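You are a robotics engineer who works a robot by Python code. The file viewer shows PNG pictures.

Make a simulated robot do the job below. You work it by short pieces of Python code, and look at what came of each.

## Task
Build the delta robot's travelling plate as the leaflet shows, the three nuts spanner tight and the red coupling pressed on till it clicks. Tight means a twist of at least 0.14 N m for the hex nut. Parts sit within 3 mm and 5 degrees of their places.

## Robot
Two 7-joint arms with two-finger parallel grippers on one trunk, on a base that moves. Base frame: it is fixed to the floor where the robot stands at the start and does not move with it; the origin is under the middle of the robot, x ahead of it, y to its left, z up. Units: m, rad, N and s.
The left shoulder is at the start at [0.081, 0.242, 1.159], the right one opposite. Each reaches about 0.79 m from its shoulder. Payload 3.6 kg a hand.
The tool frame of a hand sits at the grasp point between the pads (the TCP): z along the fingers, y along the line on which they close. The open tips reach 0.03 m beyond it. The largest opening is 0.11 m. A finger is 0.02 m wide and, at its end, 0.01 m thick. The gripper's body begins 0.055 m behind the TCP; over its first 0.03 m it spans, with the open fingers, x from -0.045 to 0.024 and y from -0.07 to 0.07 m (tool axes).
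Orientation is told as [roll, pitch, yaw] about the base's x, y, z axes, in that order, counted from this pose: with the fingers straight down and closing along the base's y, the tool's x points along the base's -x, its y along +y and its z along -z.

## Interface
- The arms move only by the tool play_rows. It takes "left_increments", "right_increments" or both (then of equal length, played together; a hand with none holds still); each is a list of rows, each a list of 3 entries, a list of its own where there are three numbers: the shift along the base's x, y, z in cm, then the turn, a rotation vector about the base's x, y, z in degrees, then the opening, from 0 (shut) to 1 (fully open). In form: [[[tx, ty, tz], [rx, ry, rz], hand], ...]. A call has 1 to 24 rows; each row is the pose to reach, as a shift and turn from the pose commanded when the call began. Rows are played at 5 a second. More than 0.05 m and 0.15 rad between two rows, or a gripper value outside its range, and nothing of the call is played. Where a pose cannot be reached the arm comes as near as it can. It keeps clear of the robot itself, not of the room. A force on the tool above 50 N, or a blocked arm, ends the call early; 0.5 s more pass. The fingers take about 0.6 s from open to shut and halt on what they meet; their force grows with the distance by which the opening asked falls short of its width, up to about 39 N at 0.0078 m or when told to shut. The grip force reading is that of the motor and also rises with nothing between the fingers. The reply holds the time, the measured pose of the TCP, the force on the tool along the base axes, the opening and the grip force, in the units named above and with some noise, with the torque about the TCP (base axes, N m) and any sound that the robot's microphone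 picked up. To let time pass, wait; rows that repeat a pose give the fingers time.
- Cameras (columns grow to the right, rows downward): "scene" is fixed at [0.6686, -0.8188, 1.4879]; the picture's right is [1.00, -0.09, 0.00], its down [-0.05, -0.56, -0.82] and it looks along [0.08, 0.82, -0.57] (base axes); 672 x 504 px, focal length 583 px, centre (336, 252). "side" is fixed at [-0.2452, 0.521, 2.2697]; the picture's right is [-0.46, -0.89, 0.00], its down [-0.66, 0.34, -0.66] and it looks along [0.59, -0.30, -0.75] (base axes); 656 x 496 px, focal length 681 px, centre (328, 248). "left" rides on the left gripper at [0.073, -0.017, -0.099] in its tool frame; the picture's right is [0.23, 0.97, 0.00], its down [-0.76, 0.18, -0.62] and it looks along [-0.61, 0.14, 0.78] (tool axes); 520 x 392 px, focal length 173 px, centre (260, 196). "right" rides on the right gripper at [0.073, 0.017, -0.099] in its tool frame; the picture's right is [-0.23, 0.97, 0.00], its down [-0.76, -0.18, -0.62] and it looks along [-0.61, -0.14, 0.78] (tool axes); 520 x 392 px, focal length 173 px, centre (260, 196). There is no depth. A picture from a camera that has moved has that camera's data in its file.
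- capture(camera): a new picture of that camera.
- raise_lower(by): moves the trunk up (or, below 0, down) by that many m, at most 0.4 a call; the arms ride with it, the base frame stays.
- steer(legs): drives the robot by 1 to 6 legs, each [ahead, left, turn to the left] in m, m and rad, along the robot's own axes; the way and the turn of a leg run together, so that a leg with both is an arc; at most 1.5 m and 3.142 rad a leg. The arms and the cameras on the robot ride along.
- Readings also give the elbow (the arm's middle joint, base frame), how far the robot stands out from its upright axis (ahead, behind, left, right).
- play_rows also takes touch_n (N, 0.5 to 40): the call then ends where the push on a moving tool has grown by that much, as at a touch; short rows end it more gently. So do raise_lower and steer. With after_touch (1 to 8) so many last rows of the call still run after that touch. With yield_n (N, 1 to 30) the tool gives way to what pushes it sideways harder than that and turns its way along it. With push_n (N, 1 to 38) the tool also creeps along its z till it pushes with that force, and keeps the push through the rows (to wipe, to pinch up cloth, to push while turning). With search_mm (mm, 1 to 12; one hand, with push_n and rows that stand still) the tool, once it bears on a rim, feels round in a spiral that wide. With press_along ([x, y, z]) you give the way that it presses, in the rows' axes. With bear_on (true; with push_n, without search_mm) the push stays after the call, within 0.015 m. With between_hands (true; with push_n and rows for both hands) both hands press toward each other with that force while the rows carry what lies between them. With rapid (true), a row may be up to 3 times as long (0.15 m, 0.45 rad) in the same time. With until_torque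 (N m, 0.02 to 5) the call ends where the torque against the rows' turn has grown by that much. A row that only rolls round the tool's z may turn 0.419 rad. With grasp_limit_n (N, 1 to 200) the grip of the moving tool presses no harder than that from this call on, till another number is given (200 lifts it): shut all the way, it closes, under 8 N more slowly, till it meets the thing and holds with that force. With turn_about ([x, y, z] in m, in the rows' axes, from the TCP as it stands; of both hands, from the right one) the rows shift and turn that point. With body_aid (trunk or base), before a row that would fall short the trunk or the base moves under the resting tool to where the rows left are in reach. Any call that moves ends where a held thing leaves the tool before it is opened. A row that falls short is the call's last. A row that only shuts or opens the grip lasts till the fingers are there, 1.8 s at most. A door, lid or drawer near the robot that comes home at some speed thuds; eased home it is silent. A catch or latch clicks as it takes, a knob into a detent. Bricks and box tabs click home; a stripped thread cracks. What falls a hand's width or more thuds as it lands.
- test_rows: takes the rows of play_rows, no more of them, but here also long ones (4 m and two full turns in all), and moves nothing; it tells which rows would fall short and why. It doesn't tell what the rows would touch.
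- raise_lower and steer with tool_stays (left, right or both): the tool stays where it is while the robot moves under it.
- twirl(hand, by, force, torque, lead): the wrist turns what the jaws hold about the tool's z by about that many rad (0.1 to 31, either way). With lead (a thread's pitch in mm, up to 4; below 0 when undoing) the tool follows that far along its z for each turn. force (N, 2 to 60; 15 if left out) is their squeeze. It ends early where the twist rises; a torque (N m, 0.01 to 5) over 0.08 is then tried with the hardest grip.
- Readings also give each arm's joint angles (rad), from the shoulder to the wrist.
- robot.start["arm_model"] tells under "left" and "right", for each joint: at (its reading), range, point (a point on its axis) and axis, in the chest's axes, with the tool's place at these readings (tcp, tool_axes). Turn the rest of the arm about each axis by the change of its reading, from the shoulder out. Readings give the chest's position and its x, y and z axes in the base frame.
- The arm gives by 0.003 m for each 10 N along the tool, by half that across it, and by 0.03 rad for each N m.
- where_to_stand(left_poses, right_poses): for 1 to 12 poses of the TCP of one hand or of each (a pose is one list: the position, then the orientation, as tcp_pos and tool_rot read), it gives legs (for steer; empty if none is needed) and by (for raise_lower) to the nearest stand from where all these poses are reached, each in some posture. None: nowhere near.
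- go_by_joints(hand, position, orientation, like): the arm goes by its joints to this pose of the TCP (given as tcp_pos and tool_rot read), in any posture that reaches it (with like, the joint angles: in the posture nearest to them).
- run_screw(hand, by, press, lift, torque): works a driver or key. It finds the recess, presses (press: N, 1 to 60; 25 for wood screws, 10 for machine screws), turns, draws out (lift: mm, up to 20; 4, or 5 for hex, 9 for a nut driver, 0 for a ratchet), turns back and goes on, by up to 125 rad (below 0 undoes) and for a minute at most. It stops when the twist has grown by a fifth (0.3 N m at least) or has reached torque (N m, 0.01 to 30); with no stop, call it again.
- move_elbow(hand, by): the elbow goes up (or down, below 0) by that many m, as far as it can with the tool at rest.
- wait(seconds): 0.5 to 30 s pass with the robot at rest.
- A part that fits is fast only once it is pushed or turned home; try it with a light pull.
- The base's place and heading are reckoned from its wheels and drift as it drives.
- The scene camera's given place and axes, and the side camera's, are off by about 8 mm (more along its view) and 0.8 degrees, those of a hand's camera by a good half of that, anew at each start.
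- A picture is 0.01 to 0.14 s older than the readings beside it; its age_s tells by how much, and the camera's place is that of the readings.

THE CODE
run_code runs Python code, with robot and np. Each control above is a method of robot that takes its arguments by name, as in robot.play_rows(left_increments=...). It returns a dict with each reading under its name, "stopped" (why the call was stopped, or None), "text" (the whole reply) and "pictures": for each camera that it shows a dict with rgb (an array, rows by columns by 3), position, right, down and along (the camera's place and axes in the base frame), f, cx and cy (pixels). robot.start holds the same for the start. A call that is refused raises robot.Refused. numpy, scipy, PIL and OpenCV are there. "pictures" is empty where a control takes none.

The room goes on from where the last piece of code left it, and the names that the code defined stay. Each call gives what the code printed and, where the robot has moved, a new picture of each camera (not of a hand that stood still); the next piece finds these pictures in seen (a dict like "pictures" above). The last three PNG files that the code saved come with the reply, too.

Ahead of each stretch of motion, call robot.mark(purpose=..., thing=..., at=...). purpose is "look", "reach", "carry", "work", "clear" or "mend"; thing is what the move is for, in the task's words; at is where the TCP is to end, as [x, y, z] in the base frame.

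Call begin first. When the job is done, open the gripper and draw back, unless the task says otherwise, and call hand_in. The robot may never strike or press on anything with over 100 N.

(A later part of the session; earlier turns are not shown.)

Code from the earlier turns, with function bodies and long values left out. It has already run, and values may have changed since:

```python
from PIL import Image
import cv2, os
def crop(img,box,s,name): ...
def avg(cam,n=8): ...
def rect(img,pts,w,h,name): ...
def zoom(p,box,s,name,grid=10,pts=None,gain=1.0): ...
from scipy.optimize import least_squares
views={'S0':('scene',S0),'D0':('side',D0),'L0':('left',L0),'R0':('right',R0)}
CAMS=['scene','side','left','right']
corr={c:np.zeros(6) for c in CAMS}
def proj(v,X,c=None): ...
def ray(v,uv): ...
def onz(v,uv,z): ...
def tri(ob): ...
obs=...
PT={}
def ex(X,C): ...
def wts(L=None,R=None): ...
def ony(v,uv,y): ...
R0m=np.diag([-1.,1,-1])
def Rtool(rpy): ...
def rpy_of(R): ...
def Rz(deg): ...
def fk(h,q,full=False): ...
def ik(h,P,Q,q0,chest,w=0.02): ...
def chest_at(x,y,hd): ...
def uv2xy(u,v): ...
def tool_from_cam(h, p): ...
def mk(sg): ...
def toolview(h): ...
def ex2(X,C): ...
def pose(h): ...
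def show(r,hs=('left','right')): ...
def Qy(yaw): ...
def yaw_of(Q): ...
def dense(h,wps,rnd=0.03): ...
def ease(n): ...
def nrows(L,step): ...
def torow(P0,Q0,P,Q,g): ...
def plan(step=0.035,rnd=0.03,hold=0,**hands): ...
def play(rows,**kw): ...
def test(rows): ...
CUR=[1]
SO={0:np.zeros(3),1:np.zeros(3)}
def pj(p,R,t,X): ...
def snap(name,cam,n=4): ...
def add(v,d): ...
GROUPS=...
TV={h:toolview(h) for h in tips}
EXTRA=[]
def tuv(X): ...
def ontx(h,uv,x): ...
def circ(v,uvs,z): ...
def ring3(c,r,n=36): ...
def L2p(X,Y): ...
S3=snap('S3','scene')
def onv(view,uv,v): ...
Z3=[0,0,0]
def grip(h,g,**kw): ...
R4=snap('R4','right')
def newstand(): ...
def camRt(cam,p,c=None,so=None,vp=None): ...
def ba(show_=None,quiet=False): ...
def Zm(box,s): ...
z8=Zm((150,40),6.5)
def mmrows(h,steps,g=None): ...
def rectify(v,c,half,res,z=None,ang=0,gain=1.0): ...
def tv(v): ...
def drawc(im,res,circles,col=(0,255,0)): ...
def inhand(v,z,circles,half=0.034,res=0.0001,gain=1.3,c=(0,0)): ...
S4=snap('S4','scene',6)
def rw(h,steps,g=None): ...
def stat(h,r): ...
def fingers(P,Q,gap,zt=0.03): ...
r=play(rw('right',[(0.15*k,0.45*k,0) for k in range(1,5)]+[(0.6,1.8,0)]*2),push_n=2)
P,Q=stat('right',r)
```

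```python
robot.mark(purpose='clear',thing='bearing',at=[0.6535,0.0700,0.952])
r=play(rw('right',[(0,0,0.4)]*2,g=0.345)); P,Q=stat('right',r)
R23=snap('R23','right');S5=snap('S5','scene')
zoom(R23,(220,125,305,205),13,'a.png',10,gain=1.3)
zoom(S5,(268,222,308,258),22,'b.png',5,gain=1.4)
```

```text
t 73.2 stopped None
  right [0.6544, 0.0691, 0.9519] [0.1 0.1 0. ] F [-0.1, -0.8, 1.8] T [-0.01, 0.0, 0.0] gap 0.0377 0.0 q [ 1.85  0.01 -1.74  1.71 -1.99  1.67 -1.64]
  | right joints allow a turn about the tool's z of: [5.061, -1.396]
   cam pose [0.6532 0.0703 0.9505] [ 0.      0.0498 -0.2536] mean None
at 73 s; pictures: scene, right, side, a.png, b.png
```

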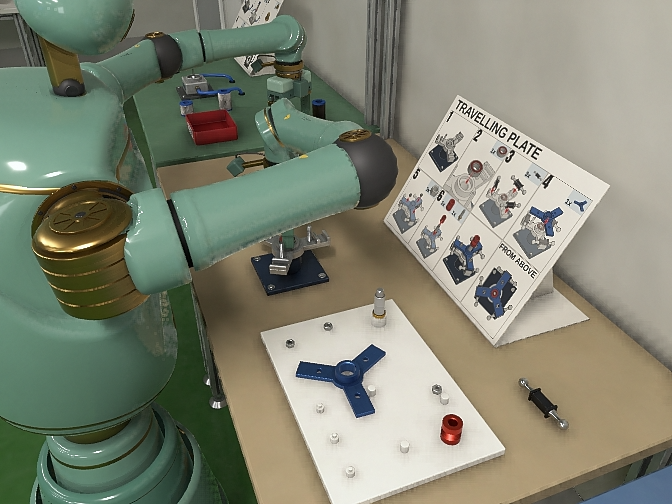

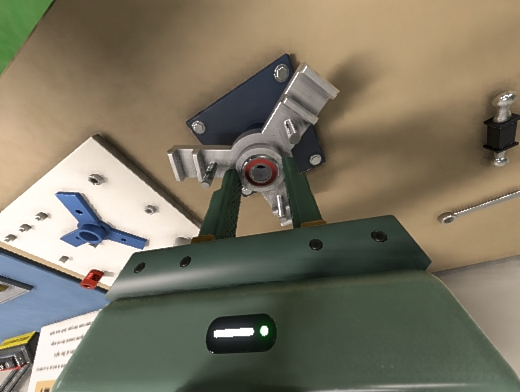

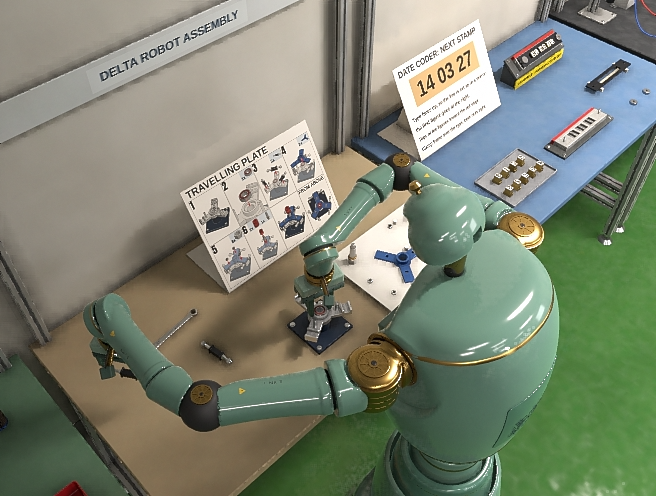

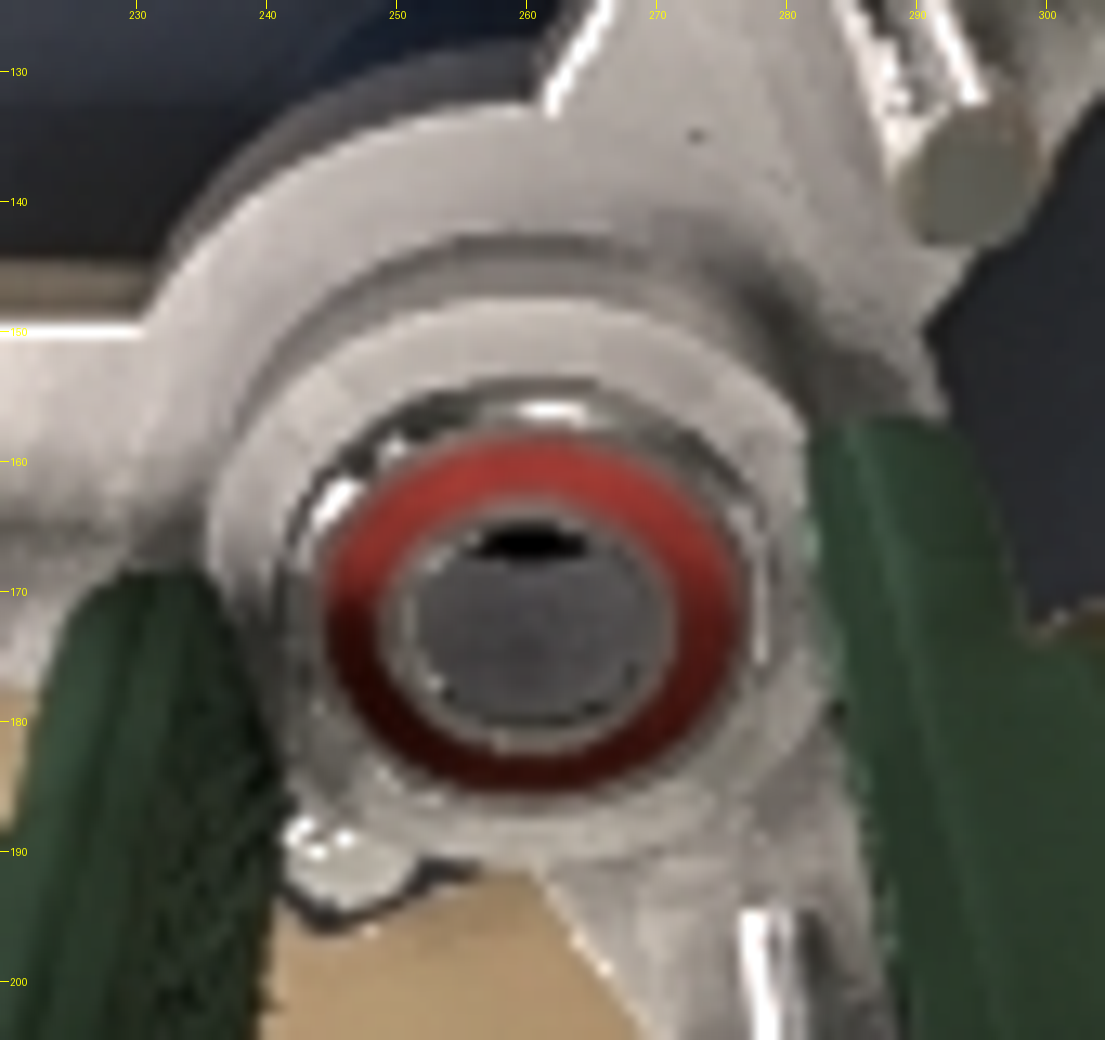

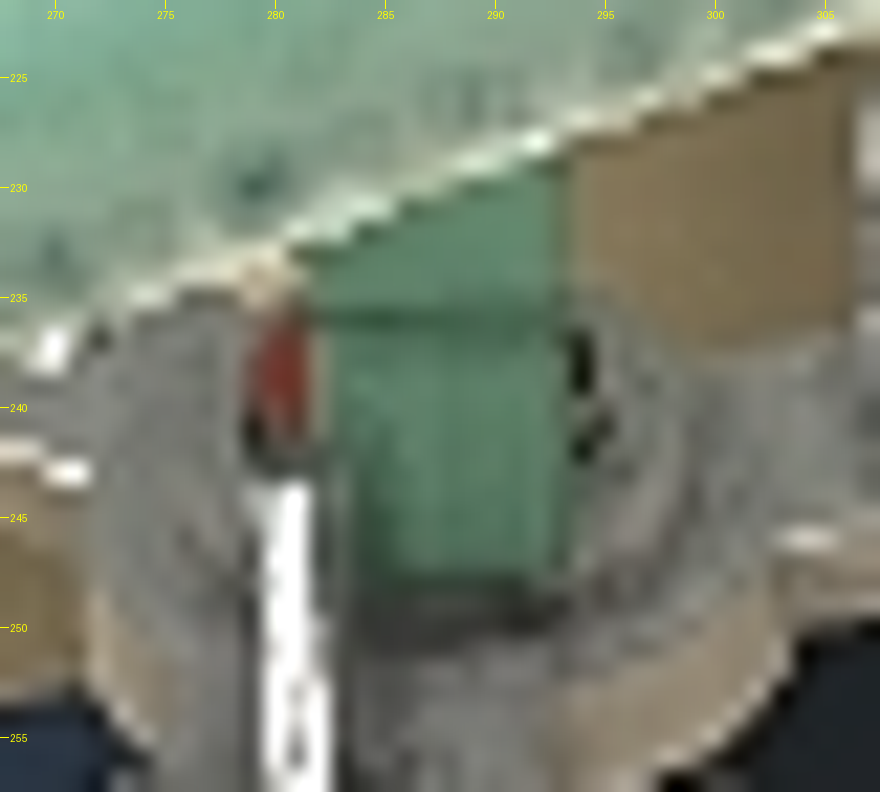

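```python
zc=Zm((165,100),8)
add('R15',{'J0':zc(271,228),'J2':zc(1201,482),'s1':zc(1033,326),'s2':zc(325,690),'s0':zc(942,968)})
tipobs={'right':[(1,-1,.110,(196.5,176.7)),(-1,-1,.110,(204.8,192.3)),(1,1,.110,(325.8,149)),(-1,1,.110,(325.8,169.5)),
                 (1,-1,.0502,(228.5,169.5)),(-1,-1,.0502,(235.3,186.3)),(1,1,.0502,(288.3,156.5)),(1,-1,.0441,(231.8,169)),(1,1,.0441,(284.6,157.5))],
        'left':[(1,-1,.110,(198.7,147)),(-1,-1,.110,(198.8,167)),(1,1,.110,(326.5,173.3)),(-1,1,.110,(317.5,189.5))]}
G=np.array([0.0092,0.0007,0.0293,0.,0.]); FREEK=[1e-6,1e-6]
def pj(p,R,t,X,g=None):
    g=G if g is None else g
    q=(np.asarray(X)-t)@R; x=q[...,0]/q[...,2]; y=q[...,1]/q[...,2]; f=p['f']
    if f<200: k=1+g[3]*(x*x+y*y); x=x*k; y=y*k; f=f*(1+g[4])
    return np.stack([f*x+p['cx']-.5,f*y+p['cy']-.5],-1)
SIGV=[0.0006,0.0015]
def ba(show_=None,quiet=False):
    names=[n for n in obs if len(obs[n])>=2]; ks=[k for k in SO if k!=CUR[0]]
    byv={}
    for i,n in enumerate(names):
        for v,uv in obs[n].items(): byv.setdefault(v,[]).append((i,*uv))
    byv={v:(np.array(a)[:,0].astype(int),np.array(a)[:,1:]) for v,a in byv.items()}
    hv=[v for v in byv if views[v][0] in('left','right')]
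    n1=24+3*len(ks); n0=n1+6*len(hv)
    x0=np.concatenate([corr[c] for c in CAMS]+[SO[k] for k in ks]+[views[v][1].get('vp',np.zeros(6)) for v in hv]+[PT[n] if n in PT else tri(obs[n]) for n in names]+[G])
    def f(x):
        g=x[-5:]
        C={c:x[6*i:6*i+6] for i,c in enumerate(CAMS)}; so={k:x[24+3*i:27+3*i] for i,k in enumerate(ks)}; XX=x[n0:-5].reshape(-1,3); X=dict(zip(names,XX)); r=[]
        vp=dict(zip(hv,x[n1:n0].reshape(-1,6)))
        r.append((g-[.0092,.0007,.0293,0,0])/[.001,.001,.002,FREEK[0],FREEK[1]])
        for c in CAMS:
            s=(np.array([.005,.005,.012]),0.008) if c in('scene','side') else (0.003,0.005)
            r+=[C[c][:3]/s[0],C[c][3:]/s[1]]
        for k in ks: r.append(so[k]/[.01,.01,.02])
        r.append((x[n1:n0].reshape(-1,6)/np.repeat(SIGV,3)).ravel())
        for v,(ii,uv) in byv.items():
            cam,p=views[v]; R,t=camRt(cam,p,C[cam],so,vp.get(v)); e=((pj(p,R,t,XX[ii],g)-uv)/0.3).ravel(); r.append(e/(1+(e/2)**2)**.25)
        for gr in GROUPS:
            z=np.array([X[n][2] for n in gr if n in X]); r.append((z-z.mean())/0.0003)
        for h in tipobs:
            R,t=camRt(h,TV[h][1],C[h]); r.append(((pj(TV[h][1],R,t,[(a*g[0],b*(gap/2+g[1]),g[2]) for a,b,gap,uv in tipobs[h]],g)-[o[3] for o in tipobs[h]])/0.4).ravel())
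        for e in EXTRA: r.append(np.atleast_1d(e(X,C)))
        return np.concatenate(r)
    s=least_squares(f,x0,x_scale=0.001,max_nfev=25,ftol=1e-5)
    for i,c in enumerate(CAMS): corr[c]=s.x[6*i:6*i+6]
    for i,k in enumerate(ks): SO[k]=s.x[24+3*i:27+3*i]
    for v,w in zip(hv,s.x[n1:n0].reshape(-1,6)): views[v][1]['vp']=w
    PT.update(zip(names,s.x[n0:-5].reshape(-1,3))); G[:]=s.x[-5:]
    cov=np.linalg.inv(s.jac.T@s.jac); sd=np.sqrt(np.diag(cov)); print('cost',round(s.cost,1),len(s.fun),len(s.x),s.nfev,'G',G,sd[-5:])
    for i,c in enumerate(CAMS): print(c,corr[c][:3]*1000,np.degrees(corr[c][3:]),'sd',np.round(sd[6*i:6*i+3]*1000,1))
    if not quiet:
        print({k:(np.round(o[:2]*1000,1).tolist(),round(float(np.degrees(o[2])),2)) for k,o in SO.items()})
        print({v:np.round(views[v][1]['vp']*1000,1).tolist() for v in [v for v in views if v in hv][-6:]})
    for i,n in enumerate(names):
        if show_ is None or n in show_: print(n,PT[n],np.round(sd[n0+3*i:n0+3*i+3]*1000,1),{v:np.round(proj(v,PT[n])-uv,1).tolist() for v,uv in list(obs[n].items())[-5:]})
def proj(v,X):
    cam,p=views[v] if isinstance(v,str) else v
    R,t=camRt(cam,p); return pj(p,R,t,X)
def ray(v,uv):
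    cam,p=views[v] if isinstance(v,str) else v
    R,t=camRt(cam,p); f=p['f']; hand=f<200
    if hand: f=f*(1+G[4])
    a=np.array([(uv[0]+.5-p['cx'])/f,(uv[1]+.5-p['cy'])/f]); b=a.copy()
    if hand:
        for i in range(8): b=a/(1+G[3]*(b@b))
    d=R@np.array([b[0],b[1],1]); return t,d/np.linalg.norm(d)
sh=['T2','hub','s1','J0','pG1','bear']
print('--- tips free'); ba(sh,True)
FREEK=[0.02,0.02]; print('--- lens free'); ba(sh,True)
EXTRA[:]=[lambda X,C:(X['hub'][2]-0.9207)/0.0005]; print('--- touch, lens free'); ba(sh,True)
FREEK=[1e-6,1e-6]; print('--- touch'); ba(sh)
```

```text
--- tips free
cost 105.7 553 233 6 G [0.0093 0.0005 0.0309 0.     0.    ] [0.0001 0.0003 0.0014 0.     0.    ]
scene [ -4.7654  -1.1338 -19.2994] [ 0.5556 -0.4873 -0.2015] sd [2.  1.8 1.7]
side [  0.9825   0.8261 -10.7125] [0.1858 0.1654 0.2626] sd [3.1 3.2 2. ]
left [-1.6405  0.3871 -3.8734] [ 0.1192 -0.5487  0.2343] sd [0.3 0.9 1.2]
right [-0.5056 -3.7631 -1.5618] [-0.4829 -0.0885  0.0237] sd [0.2 0.9 1.2]
T2 [ 0.8321 -0.0448  0.8573] [0.7 0.6 1.5] {'D0': [-0.3, -0.4], 'R0': [0.3, 0.1], 'L1': [-0.0, -0.3], 'R1': [0.0, -0.4], 'R7': [-0.3, -0.2]}
bear [ 0.7702 -0.3708  0.8673] [0.9 0.6 1.5] {'L0': [0.4, 0.4], 'R1': [-0.0, 0.0], 'L1': [0.1, -0.3], 'R2': [0.1, 0.1], 'R3': [-0.1, 0.0]}
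J0 [0.6196 0.0101 0.8572] [0.6 0.5 1.5] {'S0': [-0.1, 0.1], 'D0': [-0.1, -0.0], 'L0': [0.3, -0.3], 'R8': [-0.0, 0.1], 'R15': [-0.0, 0.1]}
pG1 [0.9003 0.4143 0.856 ] [0.8 0.7 1.5] {'L3': [-0.2, 0.2], 'D3': [-0.1, -0.0], 'L4': [0.2, -0.1], 'L5': [0.0, -0.2], 'L6': [0.0, -0.1]}
hub [0.6535 0.0703 0.9168] [0.8 0.8 1.6] {'D4': [-0.1, -0.1], 'S0': [-0.0, 0.0]}
s1 [0.6219 0.1003 0.9388] [0.6 0.4 1.5] {'D4': [-0.0, 0.2], 'S0': [-0.3, 0.1], 'R8': [-0.0, 0.1], 'R15': [0.0, 0.1]}
--- lens free
cost 105.7 553 233 3 G [0.0093 0.0005 0.0309 0.0001 0.    ] [0.0001 0.0003 0.0014 0.0009 0.0021]
scene [ -4.7543  -1.1259 -19.2686] [ 0.5556 -0.4872 -0.2019] sd [2.  1.9 1.8]
side [  1.0098   0.819  -10.6672] [0.1855 0.1643 0.2627] sd [3.1 3.2 2.2]
left [-1.6317  0.3875 -3.8768] [ 0.1194 -0.5514  0.2341] sd [0.3 0.9 1.3]
right [-0.512  -3.7618 -1.5617] [-0.482  -0.0862  0.0235] sd [0.3 0.9 1.3]
T2 [ 0.8321 -0.0448  0.8573] [0.7 0.6 1.5] {'D0': [-0.3, -0.4], 'R0': [0.3, 0.1], 'L1': [-0.0, -0.3], 'R1': [0.0, -0.4], 'R7': [-0.3, -0.2]}
bear [ 0.7702 -0.3708  0.8673] [0.9 0.6 1.5] {'L0': [0.4, 0.4], 'R1': [-0.0, 0.0], 'L1': [0.1, -0.4], 'R2': [0.1, 0.1], 'R3': [-0.1, 0.0]}
J0 [0.6196 0.0101 0.8572] [0.6 0.5 1.5] {'S0': [-0.1, 0.1], 'D0': [-0.1, -0.0], 'L0': [0.3, -0.3], 'R8': [-0.0, 0.1], 'R15': [-0.0, 0.1]}
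pG1 [0.9003 0.4143 0.856 ] [0.8 0.7 1.5] {'L3': [-0.2, 0.2], 'D3': [-0.1, -0.0], 'L4': [0.2, -0.1], 'L5': [0.0, -0.2], 'L6': [0.0, -0.1]}
hub [0.6535 0.0703 0.9168] [0.8 0.8 1.6] {'D4': [-0.1, -0.1], 'S0': [-0.0, 0.0]}
s1 [0.6219 0.1003 0.9388] [0.6 0.4 1.5] {'D4': [-0.0, 0.2], 'S0': [-0.3, 0.1], 'R8': [-0.0, 0.1], 'R15': [0.0, 0.1]}
--- touch, lens free
cost 108.3 554 233 4 G [ 0.0093  0.0006  0.0284 -0.0001 -0.0006] [0.0001 0.0003 0.001  0.0009 0.0021]
scene [ -5.0659  -3.3646 -21.0507] [ 0.5643 -0.4867 -0.1936] sd [2.  1.6 1.6]
side [  1.1974  -0.7117 -13.0934] [0.1924 0.164  0.2692] sd [3.1 3.1 2. ]
left [-1.6666  1.9558 -6.0204] [ 0.1143 -0.5439  0.2366] sd [0.3 0.6 0.8]
right [-0.4933 -2.1925 -3.7799] [-0.4854 -0.0948  0.0324] sd [0.3 0.6 0.8]
T2 [ 0.8319 -0.0448  0.8602] [0.7 0.6 0.9] {'D0': [-0.3, -0.4], 'R0': [0.2, 0.1], 'L1': [-0.0, -0.3], 'R1': [0.0, -0.4], 'R7': [-0.3, -0.2]}
bear [ 0.7699 -0.3708  0.8702] [0.9 0.6 0.9] {'L0': [0.4, 0.4], 'R1': [-0.0, 0.0], 'L1': [0.1, -0.3], 'R2': [0.1, 0.1], 'R3': [-0.1, 0.0]}
J0 [0.6193 0.0102 0.8601] [0.6 0.5 0.8] {'S0': [-0.1, 0.1], 'D0': [-0.1, -0.0], 'L0': [0.3, -0.3], 'R8': [-0.0, 0.1], 'R15': [-0.0, 0.1]}
pG1 [0.9002 0.4144 0.859 ] [0.8 0.7 0.9] {'L3': [-0.2, 0.2], 'D3': [-0.1, 0.0], 'L4': [0.2, -0.1], 'L5': [0.0, -0.2], 'L6': [0.0, -0.1]}
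hub [0.6532 0.0701 0.9204] [0.8 0.8 0.5] {'D4': [0.0, -0.2], 'S0': [-0.1, -0.2]}
s1 [0.6217 0.1003 0.9417] [0.6 0.4 0.8] {'D4': [-0.0, 0.2], 'S0': [-0.3, 0.1], 'R8': [-0.0, 0.1], 'R15': [0.0, 0.1]}
--- touch
cost 108.4 554 233 3 G [ 0.0093  0.0006  0.0284 -0.     -0.    ] [0.0001 0.0002 0.001  0.     0.    ]
scene [ -4.9755  -3.4336 -20.9846] [ 0.56   -0.4852 -0.1943] sd [2.  1.5 1.6]
side [  1.3144  -0.7497 -12.8738] [0.193  0.1585 0.2702] sd [3.1 3.1 1.8]
left [-1.6321  1.9642 -6.1221] [ 0.1116 -0.5541  0.2349] sd [0.3 0.6 0.8]
right [-0.5143 -2.1903 -3.8665] [-0.4888 -0.0869  0.0322] sd [0.2 0.6 0.7]
{0: ([2.6, -1.5], -0.69), 1: ([-0.3, 2.0], -0.92), 2: ([0.5, 1.6], -0.95), 3: ([0.0, 0.0], 0.0)}
{'R6': [0.3, 0.5, -0.1, 0.7, -0.1, 0.1], 'L6': [-0.2, -0.4, 0.0, -0.3, -0.0, -0.5], 'L8': [0.0, -0.2, 0.2, -0.8, -0.1, 0.4], 'R7': [-0.4, 0.4, -0.0, -0.1, -0.4, -0.3], 'R8': [0.5, -0.2, -0.6, 0.1, -0.6, 0.3], 'R15': [-0.1, -0.1, -0.1, -0.1, 0.3, 0.2]}
T2 [ 0.8319 -0.0448  0.8602] [0.7 0.6 0.9] {'D0': [-0.3, -0.4], 'R0': [0.3, 0.1], 'L1': [-0.0, -0.3], 'R1': [0.0, -0.4], 'R7': [-0.3, -0.2]}
bear [ 0.77   -0.3708  0.8702] [0.9 0.6 0.9] {'L0': [0.4, 0.4], 'R1': [-0.0, 0.0], 'L1': [0.1, -0.4], 'R2': [0.1, 0.1], 'R3': [-0.1, 0.0]}
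J0 [0.6194 0.0102 0.8601] [0.6 0.5 0.8] {'S0': [-0.1, 0.1], 'D0': [-0.1, -0.0], 'L0': [0.3, -0.3], 'R8': [-0.0, 0.1], 'R15': [-0.0, 0.1]}
pG1 [0.9002 0.4144 0.8589] [0.8 0.7 0.9] {'L3': [-0.2, 0.2], 'D3': [-0.2, 0.0], 'L4': [0.2, -0.1], 'L5': [0.0, -0.2], 'L6': [0.0, -0.1]}
hub [0.6532 0.0701 0.9204] [0.8 0.8 0.5] {'D4': [0.0, -0.2], 'S0': [-0.1, -0.2]}
s1 [0.6217 0.1003 0.9417] [0.6 0.4 0.8] {'D4': [-0.0, 0.2], 'S0': [-0.3, 0.1], 'R8': [-0.0, 0.1], 'R15': [0.0, 0.1]}
at 73 s; pictures: none, as the robot has not moved
```

```python
robot.mark(purpose='work',thing='bearing',at=[0.6532,0.0701,0.953])
r=play({'right_increments':[[[0,0,0.4],Z3,0.345],[[0,0,0.8],Z3,0.345],[[0,0,0.9],Z3,0.2],[[0,0,0.9],Z3,0.04],[[0,0,0.8],Z3,0.04]]})
r=play(rw('right',[(0,0,-1.5*k) for k in range(1,11)]),touch_n=14); P,Q=stat('right',r)
```

```text
t 74.9 stopped None
  right [0.6551, 0.0698, 0.9581] [-0.1  0.1 -0.1] F [0.2, 0.1, -0.1] T [-0.01, 0.0, 0.0] gap 0.0036 0.1 q [ 1.86  0.01 -1.73  1.71 -1.97  1.68 -1.65]
  | right joints allow a turn about the tool's z of: [5.061, -1.396]
t 77.1 stopped stopped in row 8 (right hand): the force on the tool changed by as much as was asked; the commanded pose now lies on the row's line, as far along as the tool got
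  right [0.6569, 0.0715, 0.9536] [-0.1 -0.1 -0.1] F [-0.5, 0.5, 1.7] T [0.02, -0.1, 0.0] gap 0.0036 0.2 q [ 1.86  0.01 -1.74  1.71 -1.98  1.67 -1.65]
  | right joints allow a turn about the tool's z of: [5.061, -1.396]
  | stopped in row 8 (right hand): the force on the tool changed by as much as was asked; the commanded pose now lies on the row's line, as far along as the tool got
   cam pose [0.6548 0.0693 0.9547] [-0.0749 -0.0355 -0.2612] mean None
at 77 s; pictures: scene, right, side
```

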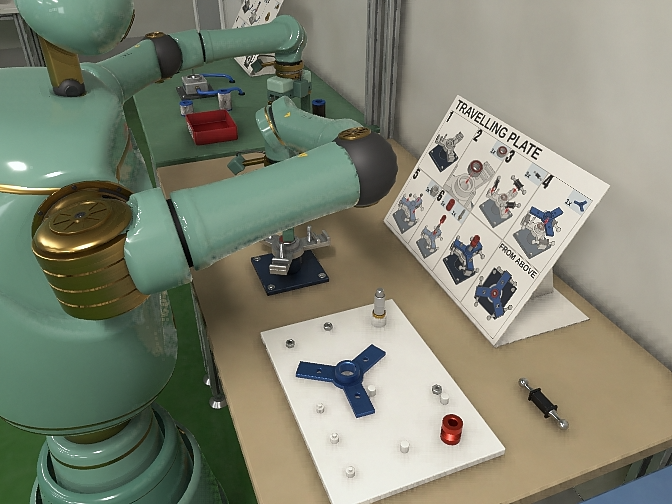

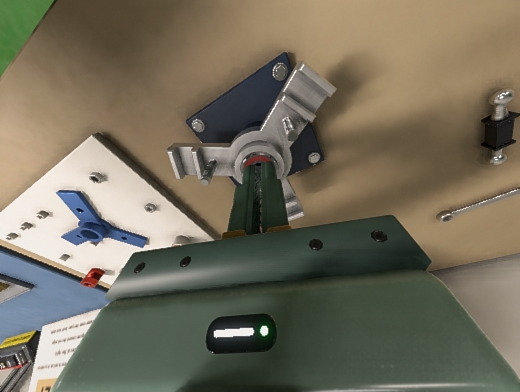

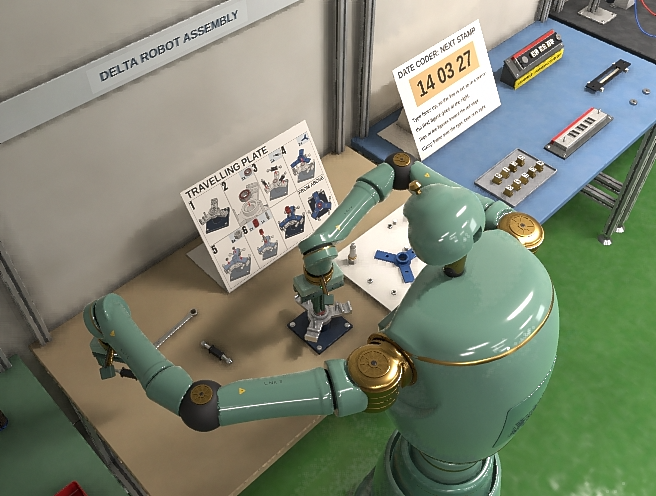

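```python
jc=(PT['J0']+PT['J1']+PT['J2']+PT['J3'])/4
sc=(PT['s0']+PT['s1']+PT['s2'])/3
d=PT['J3']-PT['J0']+PT['J2']-PT['J1']; print(jc,sc,np.degrees(np.arctan2(d[1],d[0])),[(round(np.linalg.norm(PT[n]-sc),4),round(np.degrees(np.arctan2(*(PT[n]-sc)[1::-1])),1)) for n in('s0','s1','s2')])
JC=np.array([0.6533,0.0704,0]); PHI=16.0
def cradle(k,R=0.066): a=np.radians(PHI+120*k); return JC+R*np.array([np.cos(a),np.sin(a),0])
def pin(a,b):
    d=PT[b]-PT[a]; return (PT[a]+PT[b])/2,np.degrees(np.arctan2(d[1],d[0]))
pR,aR=pin('pR1','pR2'); pM,aM=pin('pM1','pM2'); print(pR,aR,pM,aM)
P,Q=pose('right')
for yw in (aR+90,aR-90):
    w=[(P+[0,0,0.05],0,0.1),((0.72,-0.06,1.02),0 if yw>0 else -50,0.6),((0.90,-0.30,1.01),yw*0.8,1),((pR[0],pR[1],0.93),yw,1),((pR[0],pR[1],0.884),yw,1)]
    rows=plan(right=w,step=0.06); test(rows)
c1=cradle(1)
rows=plan(left=[((c1[0]-0.01,c1[1]+0.06,1.0),PHI-60,0),((c1[0],c1[1],0.985),PHI-60,0),((c1[0],c1[1],0.94),PHI-60,0)],right=[(P+[0,0,0.05],0,0.1),((0.72,-0.06,1.02),0,0.6),((0.90,-0.30,1.01),0,1)]); test(rows)
```

```text
[0.6532 0.0707 0.86  ] [0.653  0.0704 0.9417] 15.88638440602818 [(np.float64(0.0434), np.float64(15.4)), (np.float64(0.0432), np.float64(136.2)), (np.float64(0.0428), np.float64(-104.3))]
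[ 1.004  -0.298   0.8586] -72.55899960448089 [0.7008 0.3325 0.8588] 24.885150681814217
14 rows: right hand would fall short: row 10, 11, 12, 13, 14 (row 10: joint 7 at its end (1 is at the shoulder); short by 0.003 m and 0.0 rad; another posture of the arm reaches the last pose; with body_aid the robot looks for a place from which the rows are in reach)
18 rows: every row is in reach
17 rows: every row is in reach
at 77 s; pictures: scene, side
```

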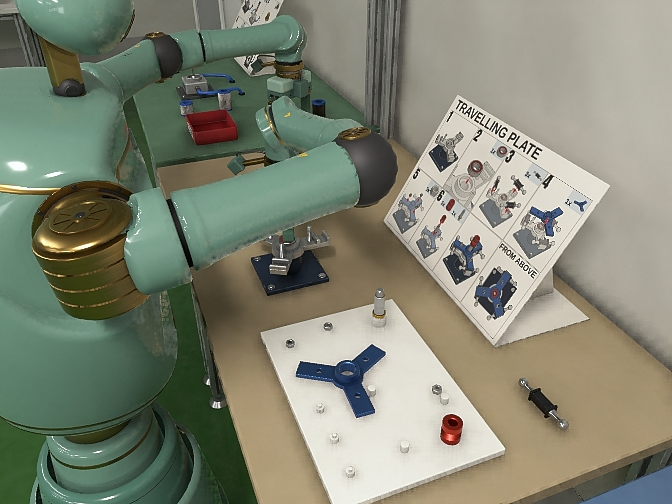

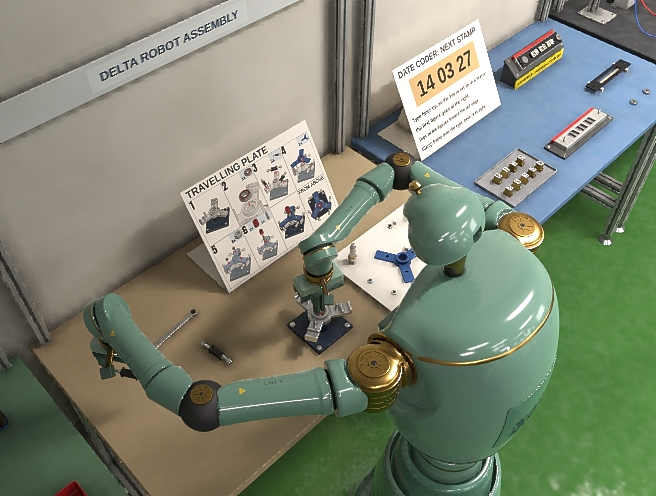

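```python
print([onz(TV['left'],uv,0.0227) for uv in [(212.6,161.2),(310.5,180)]])
robot.mark(purpose='carry',thing='first ball pin (left hand); right hand reaches for the second',at=[float(c1[0]),float(c1[1]),0.941])
rows=plan(left=[((c1[0]+0.01,c1[1]+0.10,0.995),PHI-60,0),((c1[0],c1[1],0.972),PHI-60,0)],
          right=[(P+[0,0,0.055],0,0.1),((0.72,-0.06,1.02),-50,0.6),((0.90,-0.30,1.01),-130,1),((pR[0],pR[1],0.935),aR-90,1)],step=0.042)
test(rows)
r=play(rows)
L9=snap('L9','left');R24=snap('R24','right')
zoom(L9,(150,60,380,260),6,'a.png',10,pts=[proj('L9',X) for X in PT.values()],gain=1.2)
zoom(R24,(170,80,370,220),7,'b.png',10,pts=[proj('R24',X) for X in PT.values()],gain=1.2)
```

```text
[array([ 0.0023, -0.043 ,  0.0227]), array([0.0026, 0.042 , 0.0227])]
24 rows: every row is in reach
t 82.4 stopped None
  left [0.605, 0.1159, 0.9733] [  0.1   0.4 -44.3] F [-0.5, -0.3, -1.2] T [0.0, -0.02, -0.01] gap 0.099 13.6 q [ 1.88  0.68 -1.7   2.31  2.17 -1.78  1.08]
  right [1.0024, -0.298, 0.9332] [   0.    -0.1 -162.2] F [0.3, 0.6, 0.6] T [-0.02, -0.04, -0.02] gap 0.1077 0.0 q [ 1.72  0.79 -1.66  1.08 -2.09  1.78 -0.26]
  | left joints allow a turn about the tool's z of: [4.712, -2.618]
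  | right joints allow a turn about the tool's z of: [3.491, -2.793]
at 82 s; pictures: scene, right, left, side, a.png, b.png
```

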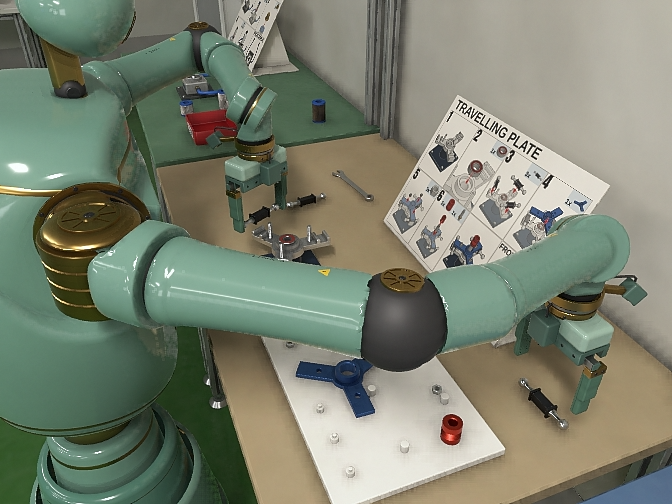

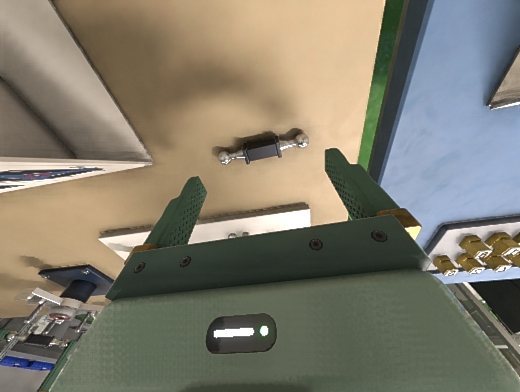

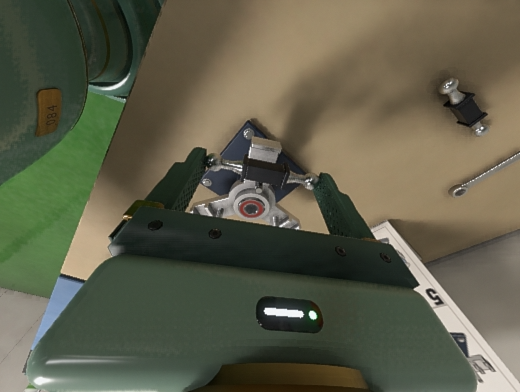

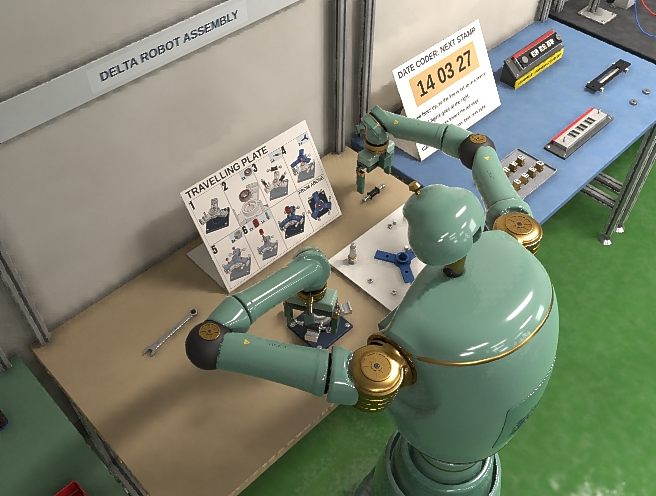

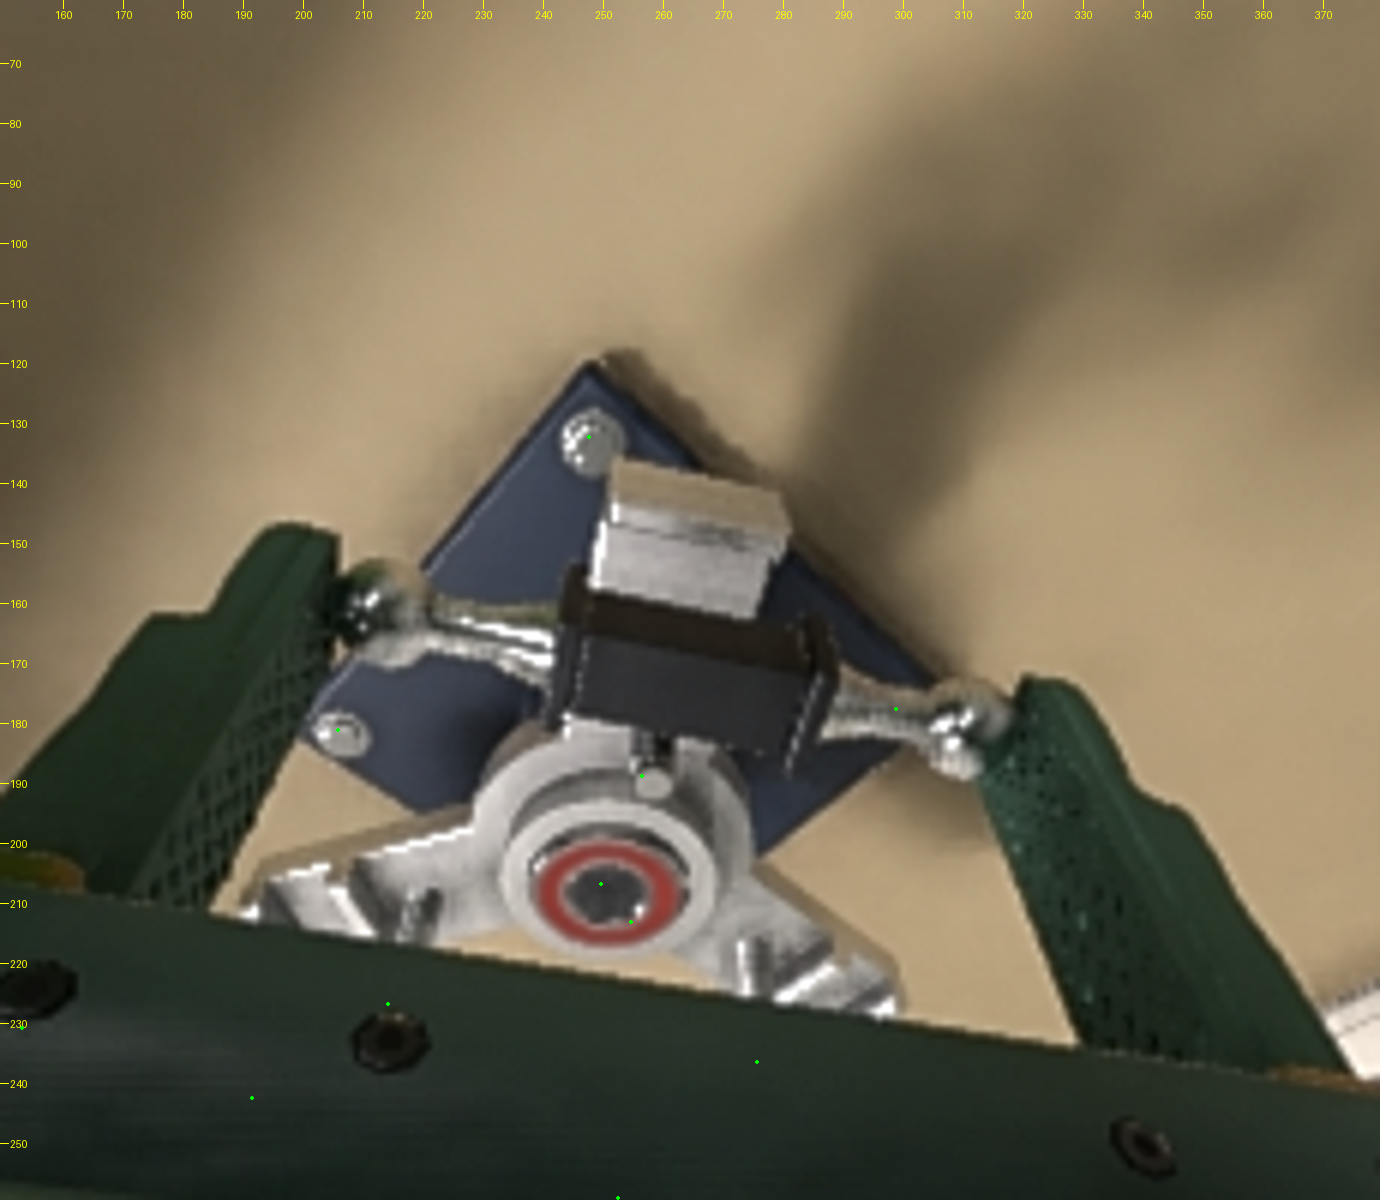

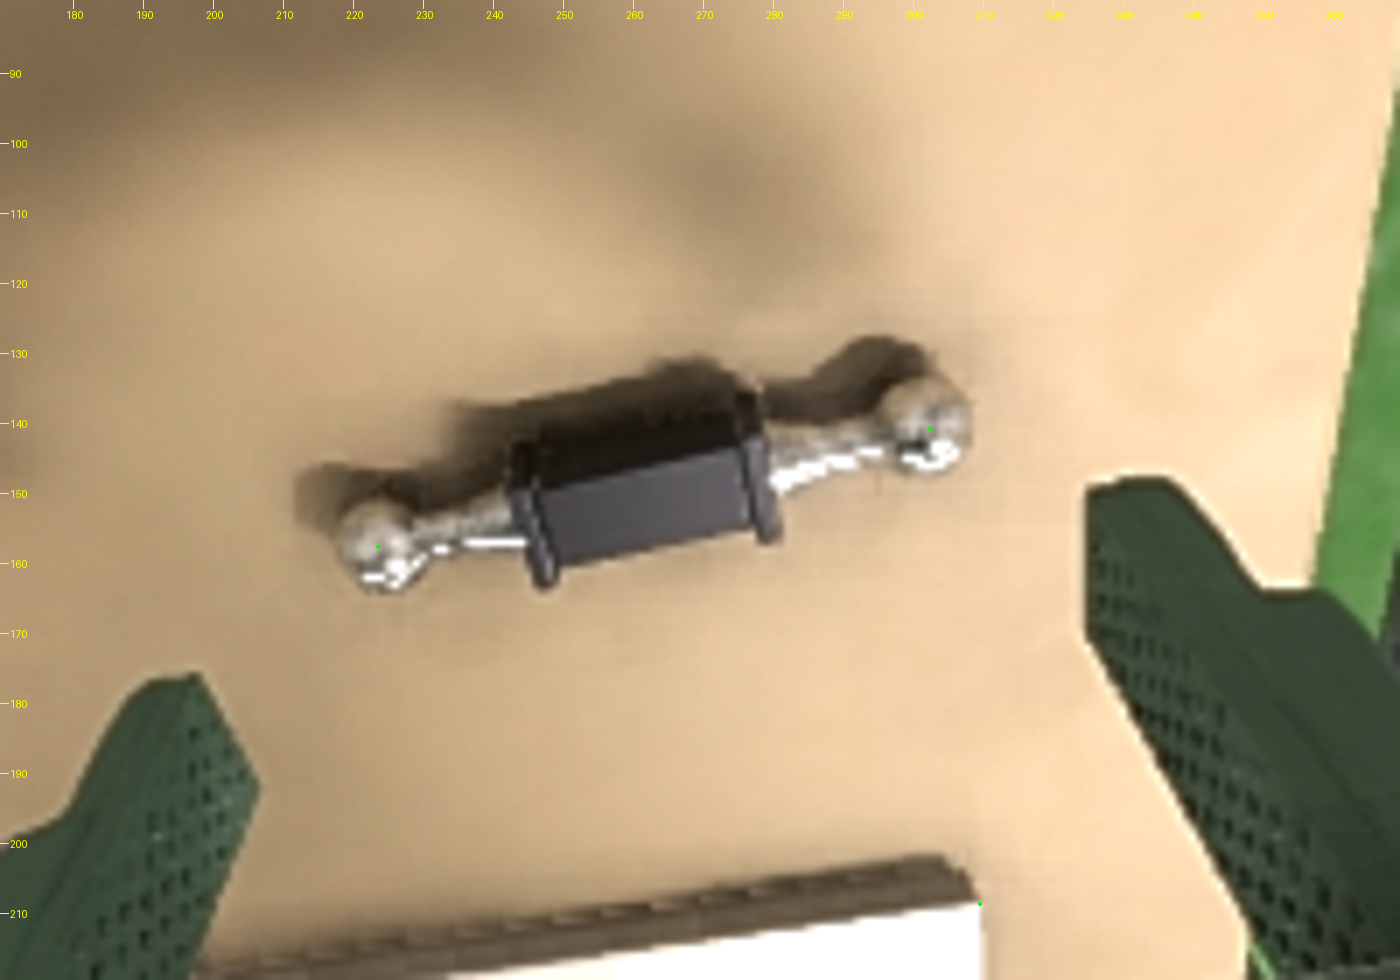

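```python
z9=Zm((150,60),6); z24=Zm((170,80),7)
add('L9',{'J1':z9(593,442),'J0':z9(342,734),'s1':z9(653,783),'btop':z9(607,892)})
add('R23',{'btop':Zm((220,125),13)(528,622),'s1':Zm((220,125),13)(970,187)})
add('R24',{'pR1':z24(380,545),'pR2':z24(925,423),'T3':z24(981,903)})
ba(['J0','J1','s1','s0','s2','btop','hub','pR1','pR2','T3'])
def truepose(v):
    h,p=views[v]; R,t=camRt(h,p); Rm,tm=camRt(h,TV[h][1]); Q=R@Rm.T; return t-Q@tm,Q
JC=np.array([*((PT['J0']+PT['J1']+PT['J2']+PT['J3'])/4)[:2],0]); print(JC)
def jl(k,X): return 1000*(Rz(-PHI-120*k)@(np.array(X)-JC))
for z in (0.917,0.918,0.919):
    print(z,np.round([jl(1,onz('L9',z9(*q),z))[:2] for q in [(613,502),(792,528),(608,525),(786,552)]],1).tolist(),
      np.round([jl(1,onz('R8',z8(*q),z))[:2] for q in [(975,152),(1150,295),(1115,338),(948,195)]],1).tolist())
P,Q=truepose('L9'); print(P,np.degrees(rpy_of(Q)),pose('left')[0])
pinL=[onz(TV['left'],uv,0.0227) for uv in [(212.6,161.2),(310.5,180)]]
print([jl(1,P+Q@x) for x in pinL])
zoom(L9,(420,60,520,210),8,'a.png',10,pts=[proj('L9',X) for X in PT.values()],gain=1.2)
```

```text
cost 113.5 590 254 6 G [ 0.0093  0.0005  0.0283 -0.     -0.    ] [0.0001 0.0002 0.0009 0.     0.    ]
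scene [ -5.0843  -3.5761 -20.563 ] [ 0.5501 -0.48   -0.1866] sd [1.9 1.5 1.4]
side [  0.9524  -1.2302 -12.4987] [0.1767 0.1705 0.2641] sd [3.  3.  1.8]
left [-1.7065  1.9613 -5.9538] [ 0.1091 -0.5496  0.2303] sd [0.3 0.6 0.7]
right [-0.4471 -2.0414 -3.7094] [-0.4653 -0.0995  0.0277] sd [0.2 0.6 0.7]
{0: ([3.0, -1.6], -0.67), 1: ([0.0, 2.1], -0.91), 2: ([0.8, 1.7], -0.94), 3: ([0.0, 0.0], 0.0)}
{'R7': [-0.2, 0.5, -0.1, 0.0, -0.6, -0.1], 'R8': [0.7, -0.2, -0.5, 0.0, -0.7, 0.4], 'R15': [0.1, 0.0, 0.0, -0.1, 0.2, 0.1], 'R23': [0.1, 0.3, 0.1, 0.2, -0.1, 0.1], 'L9': [-0.8, -0.4, -0.4, 0.0, 0.7, -0.5], 'R24': [-0.0, -0.1, 0.0, -0.1, -0.1, -0.3]}
T3 [ 0.9244 -0.371   0.8605] [0.6 0.6 0.8] {'L0': [0.2, -0.1], 'R1': [-0.1, 0.1], 'L1': [-0.2, -0.1], 'R6': [-0.2, -0.1], 'R24': [-0.1, -0.1]}
pR1 [ 0.9912 -0.257   0.8585] [0.6 0.6 0.9] {'S0': [-0.1, -0.5], 'D0': [0.4, -0.1], 'R1': [-0.8, 0.2], 'R24': [-0.1, -0.0]}
pR2 [ 1.0175 -0.3387  0.8585] [0.6 0.6 0.8] {'L0': [0.2, -0.3], 'R1': [0.3, -0.1], 'L1': [0.6, 0.2], 'R7': [-0.6, 0.6], 'R24': [0.2, 0.1]}
J0 [0.6198 0.0102 0.8601] [0.5 0.4 0.8] {'D0': [-0.1, -0.0], 'L0': [0.3, -0.3], 'R8': [-0.0, 0.1], 'R15': [-0.1, 0.1], 'L9': [0.0, 0.0]}
J1 [0.5927 0.1042 0.86  ] [0.5 0.4 0.8] {'R0': [0.2, -0.0], 'L8': [0.1, 0.2], 'D4': [0.1, 0.3], 'R8': [-0.1, 0.0], 'L9': [0.1, 0.0]}
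hub [0.6536 0.0701 0.9203] [0.7 0.8 0.5] {'D4': [0.0, -0.2], 'S0': [-0.1, -0.2]}
s0 [0.6952 0.082  0.9418] [0.6 0.4 0.8] {'D4': [0.1, -0.2], 'S0': [0.3, 0.1], 'R15': [0.0, -0.3]}
s1 [0.6223 0.1004 0.9416] [0.5 0.3 0.8] {'S0': [-0.3, 0.1], 'R8': [0.0, 0.2], 'R15': [0.1, 0.1], 'L9': [-0.6, -0.2], 'R23': [0.1, 0.0]}
s2 [0.6428 0.0289 0.9415] [0.5 0.4 0.8] {'D4': [-0.1, -0.8], 'S0': [0.2, -0.6], 'R8': [0.0, -0.3], 'R15': [-0.1, 0.0]}
btop [0.6532 0.0707 0.922 ] [1.1 0.6 1.7] {'L9': [0.0, 0.0], 'R23': [-0.0, -0.0]}
[0.6535 0.0707 0.    ]
0.917 [[77.8, 13.9], [79.7, -15.0], [73.9, 13.9], [75.6, -15.2]] [[78.8, 13.5], [79.1, -14.8], [73.3, -14.4], [73.9, 13.6]]
0.918 [[78.1, 13.9], [80.1, -14.8], [74.3, 14.0], [76.0, -15.0]] [[78.8, 13.6], [79.1, -14.5], [73.3, -14.1], [73.9, 13.7]]
0.919 [[78.5, 13.9], [80.5, -14.6], [74.7, 14.0], [76.4, -14.8]] [[78.7, 13.8], [79.0, -14.2], [73.3, -13.7], [73.8, 13.9]]
[0.6058 0.1164 0.9714] [  0.0643   0.2289 -44.0912] [0.6066 0.1168 0.9719]
[array([ 68.5372,  43.2404, 948.6607]), array([ 68.6484, -41.6225, 948.7569])]
at 82 s; pictures: a.png
```

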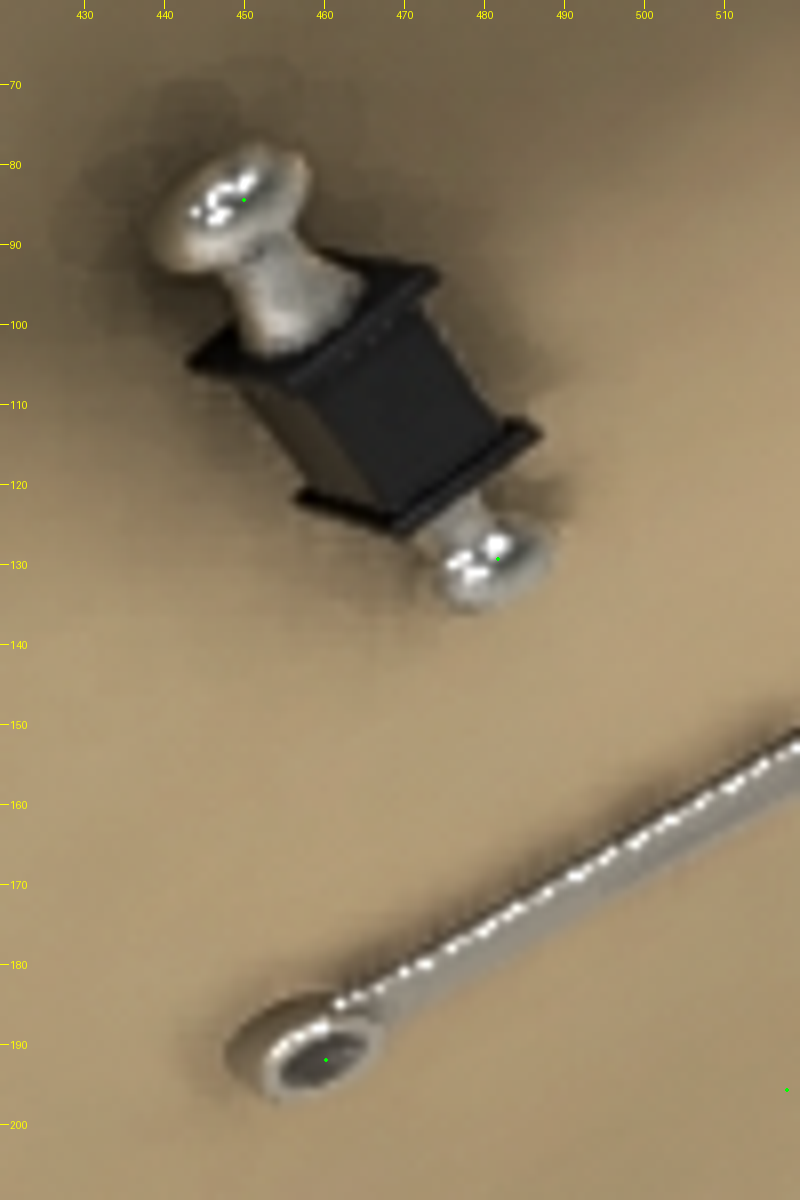

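```python
za=Zm((420,60),8)
add('L9',{'pM1':za(230,208),'pM2':za(495,566),'ring':za(322,1061)})
def rel(h,wps,**kw):
    P,Q=pose(h); return [(P+np.array(d),(None if y is None else Rz(y)@Q),g) for d,y,g in wps]
d=Rz(PHI+120)@np.array([-0.0024,-0.0011,0])
pR,aR=pin('pR1','pR2'); print(pR,aR)
robot.mark(purpose='carry',thing='first ball pin (left hand); right hand reaches for the second',at=[float(c1[0]),float(c1[1]),0.941])
rows=plan(left=rel('left',[(d+[0,0,-0.008],0.1,0),(d+[0,0,-0.021],0.1,0)]),right=[((pR[0],pR[1],0.92),aR-90,1),((pR[0],pR[1],0.8835),aR-90,1)],step=0.012,rnd=0.005)
r=play(rows)
L10=snap('L10','left');R25=snap('R25','right')
def jigpts(k):
    pts=[]
    for rr in (54,58,74.5,79):
        for t in(-14,14): pts.append(JC+Rz(PHI+120*k)@np.array([rr/1000,t/1000,0.9185]))
    return np.array(pts)
zoom(L10,(195,120,330,220),10,'a.png',10,pts=list(proj('L10',jigpts(1)))+[proj('L10',PT[n]) for n in('J1','J0','s1','btop')],gain=1.5)
zoom(R25,(180,120,350,220),8,'b.png',10,pts=[proj('R25',X) for X in PT.values()],gain=1.2)
print(pose('left')[0],pose('right')[0])
```

```text
[ 1.0044 -0.2978  0.8585] -72.15797207101967
t 84.2 stopped None
  left [0.6078, 0.1152, 0.9515] [  0.1   0.4 -44.3] F [-0.2, 0.3, -1.7] T [-0.01, -0.04, 0.02] gap 0.099 14.3 q [ 1.83  0.67 -1.72  2.3   2.1  -1.76  1.08]
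  right [1.0044, -0.2992, 0.884] [   0.     0.1 -162.1] F [0.0, -0.7, -0.3] T [-0.03, -0.02, 0.05] gap 0.1077 0.0 q [ 1.62  0.76 -1.64  1.02 -2.07  1.67 -0.24]
  | left joints allow a turn about the tool's z of: [4.712, -2.443]
  | right joints allow a turn about the tool's z of: [3.491, -2.793]
[0.6082 0.1152 0.9526] [ 1.0048 -0.2976  0.884 ]
at 84 s; pictures: scene, right, left, side, a.png, b.png
```

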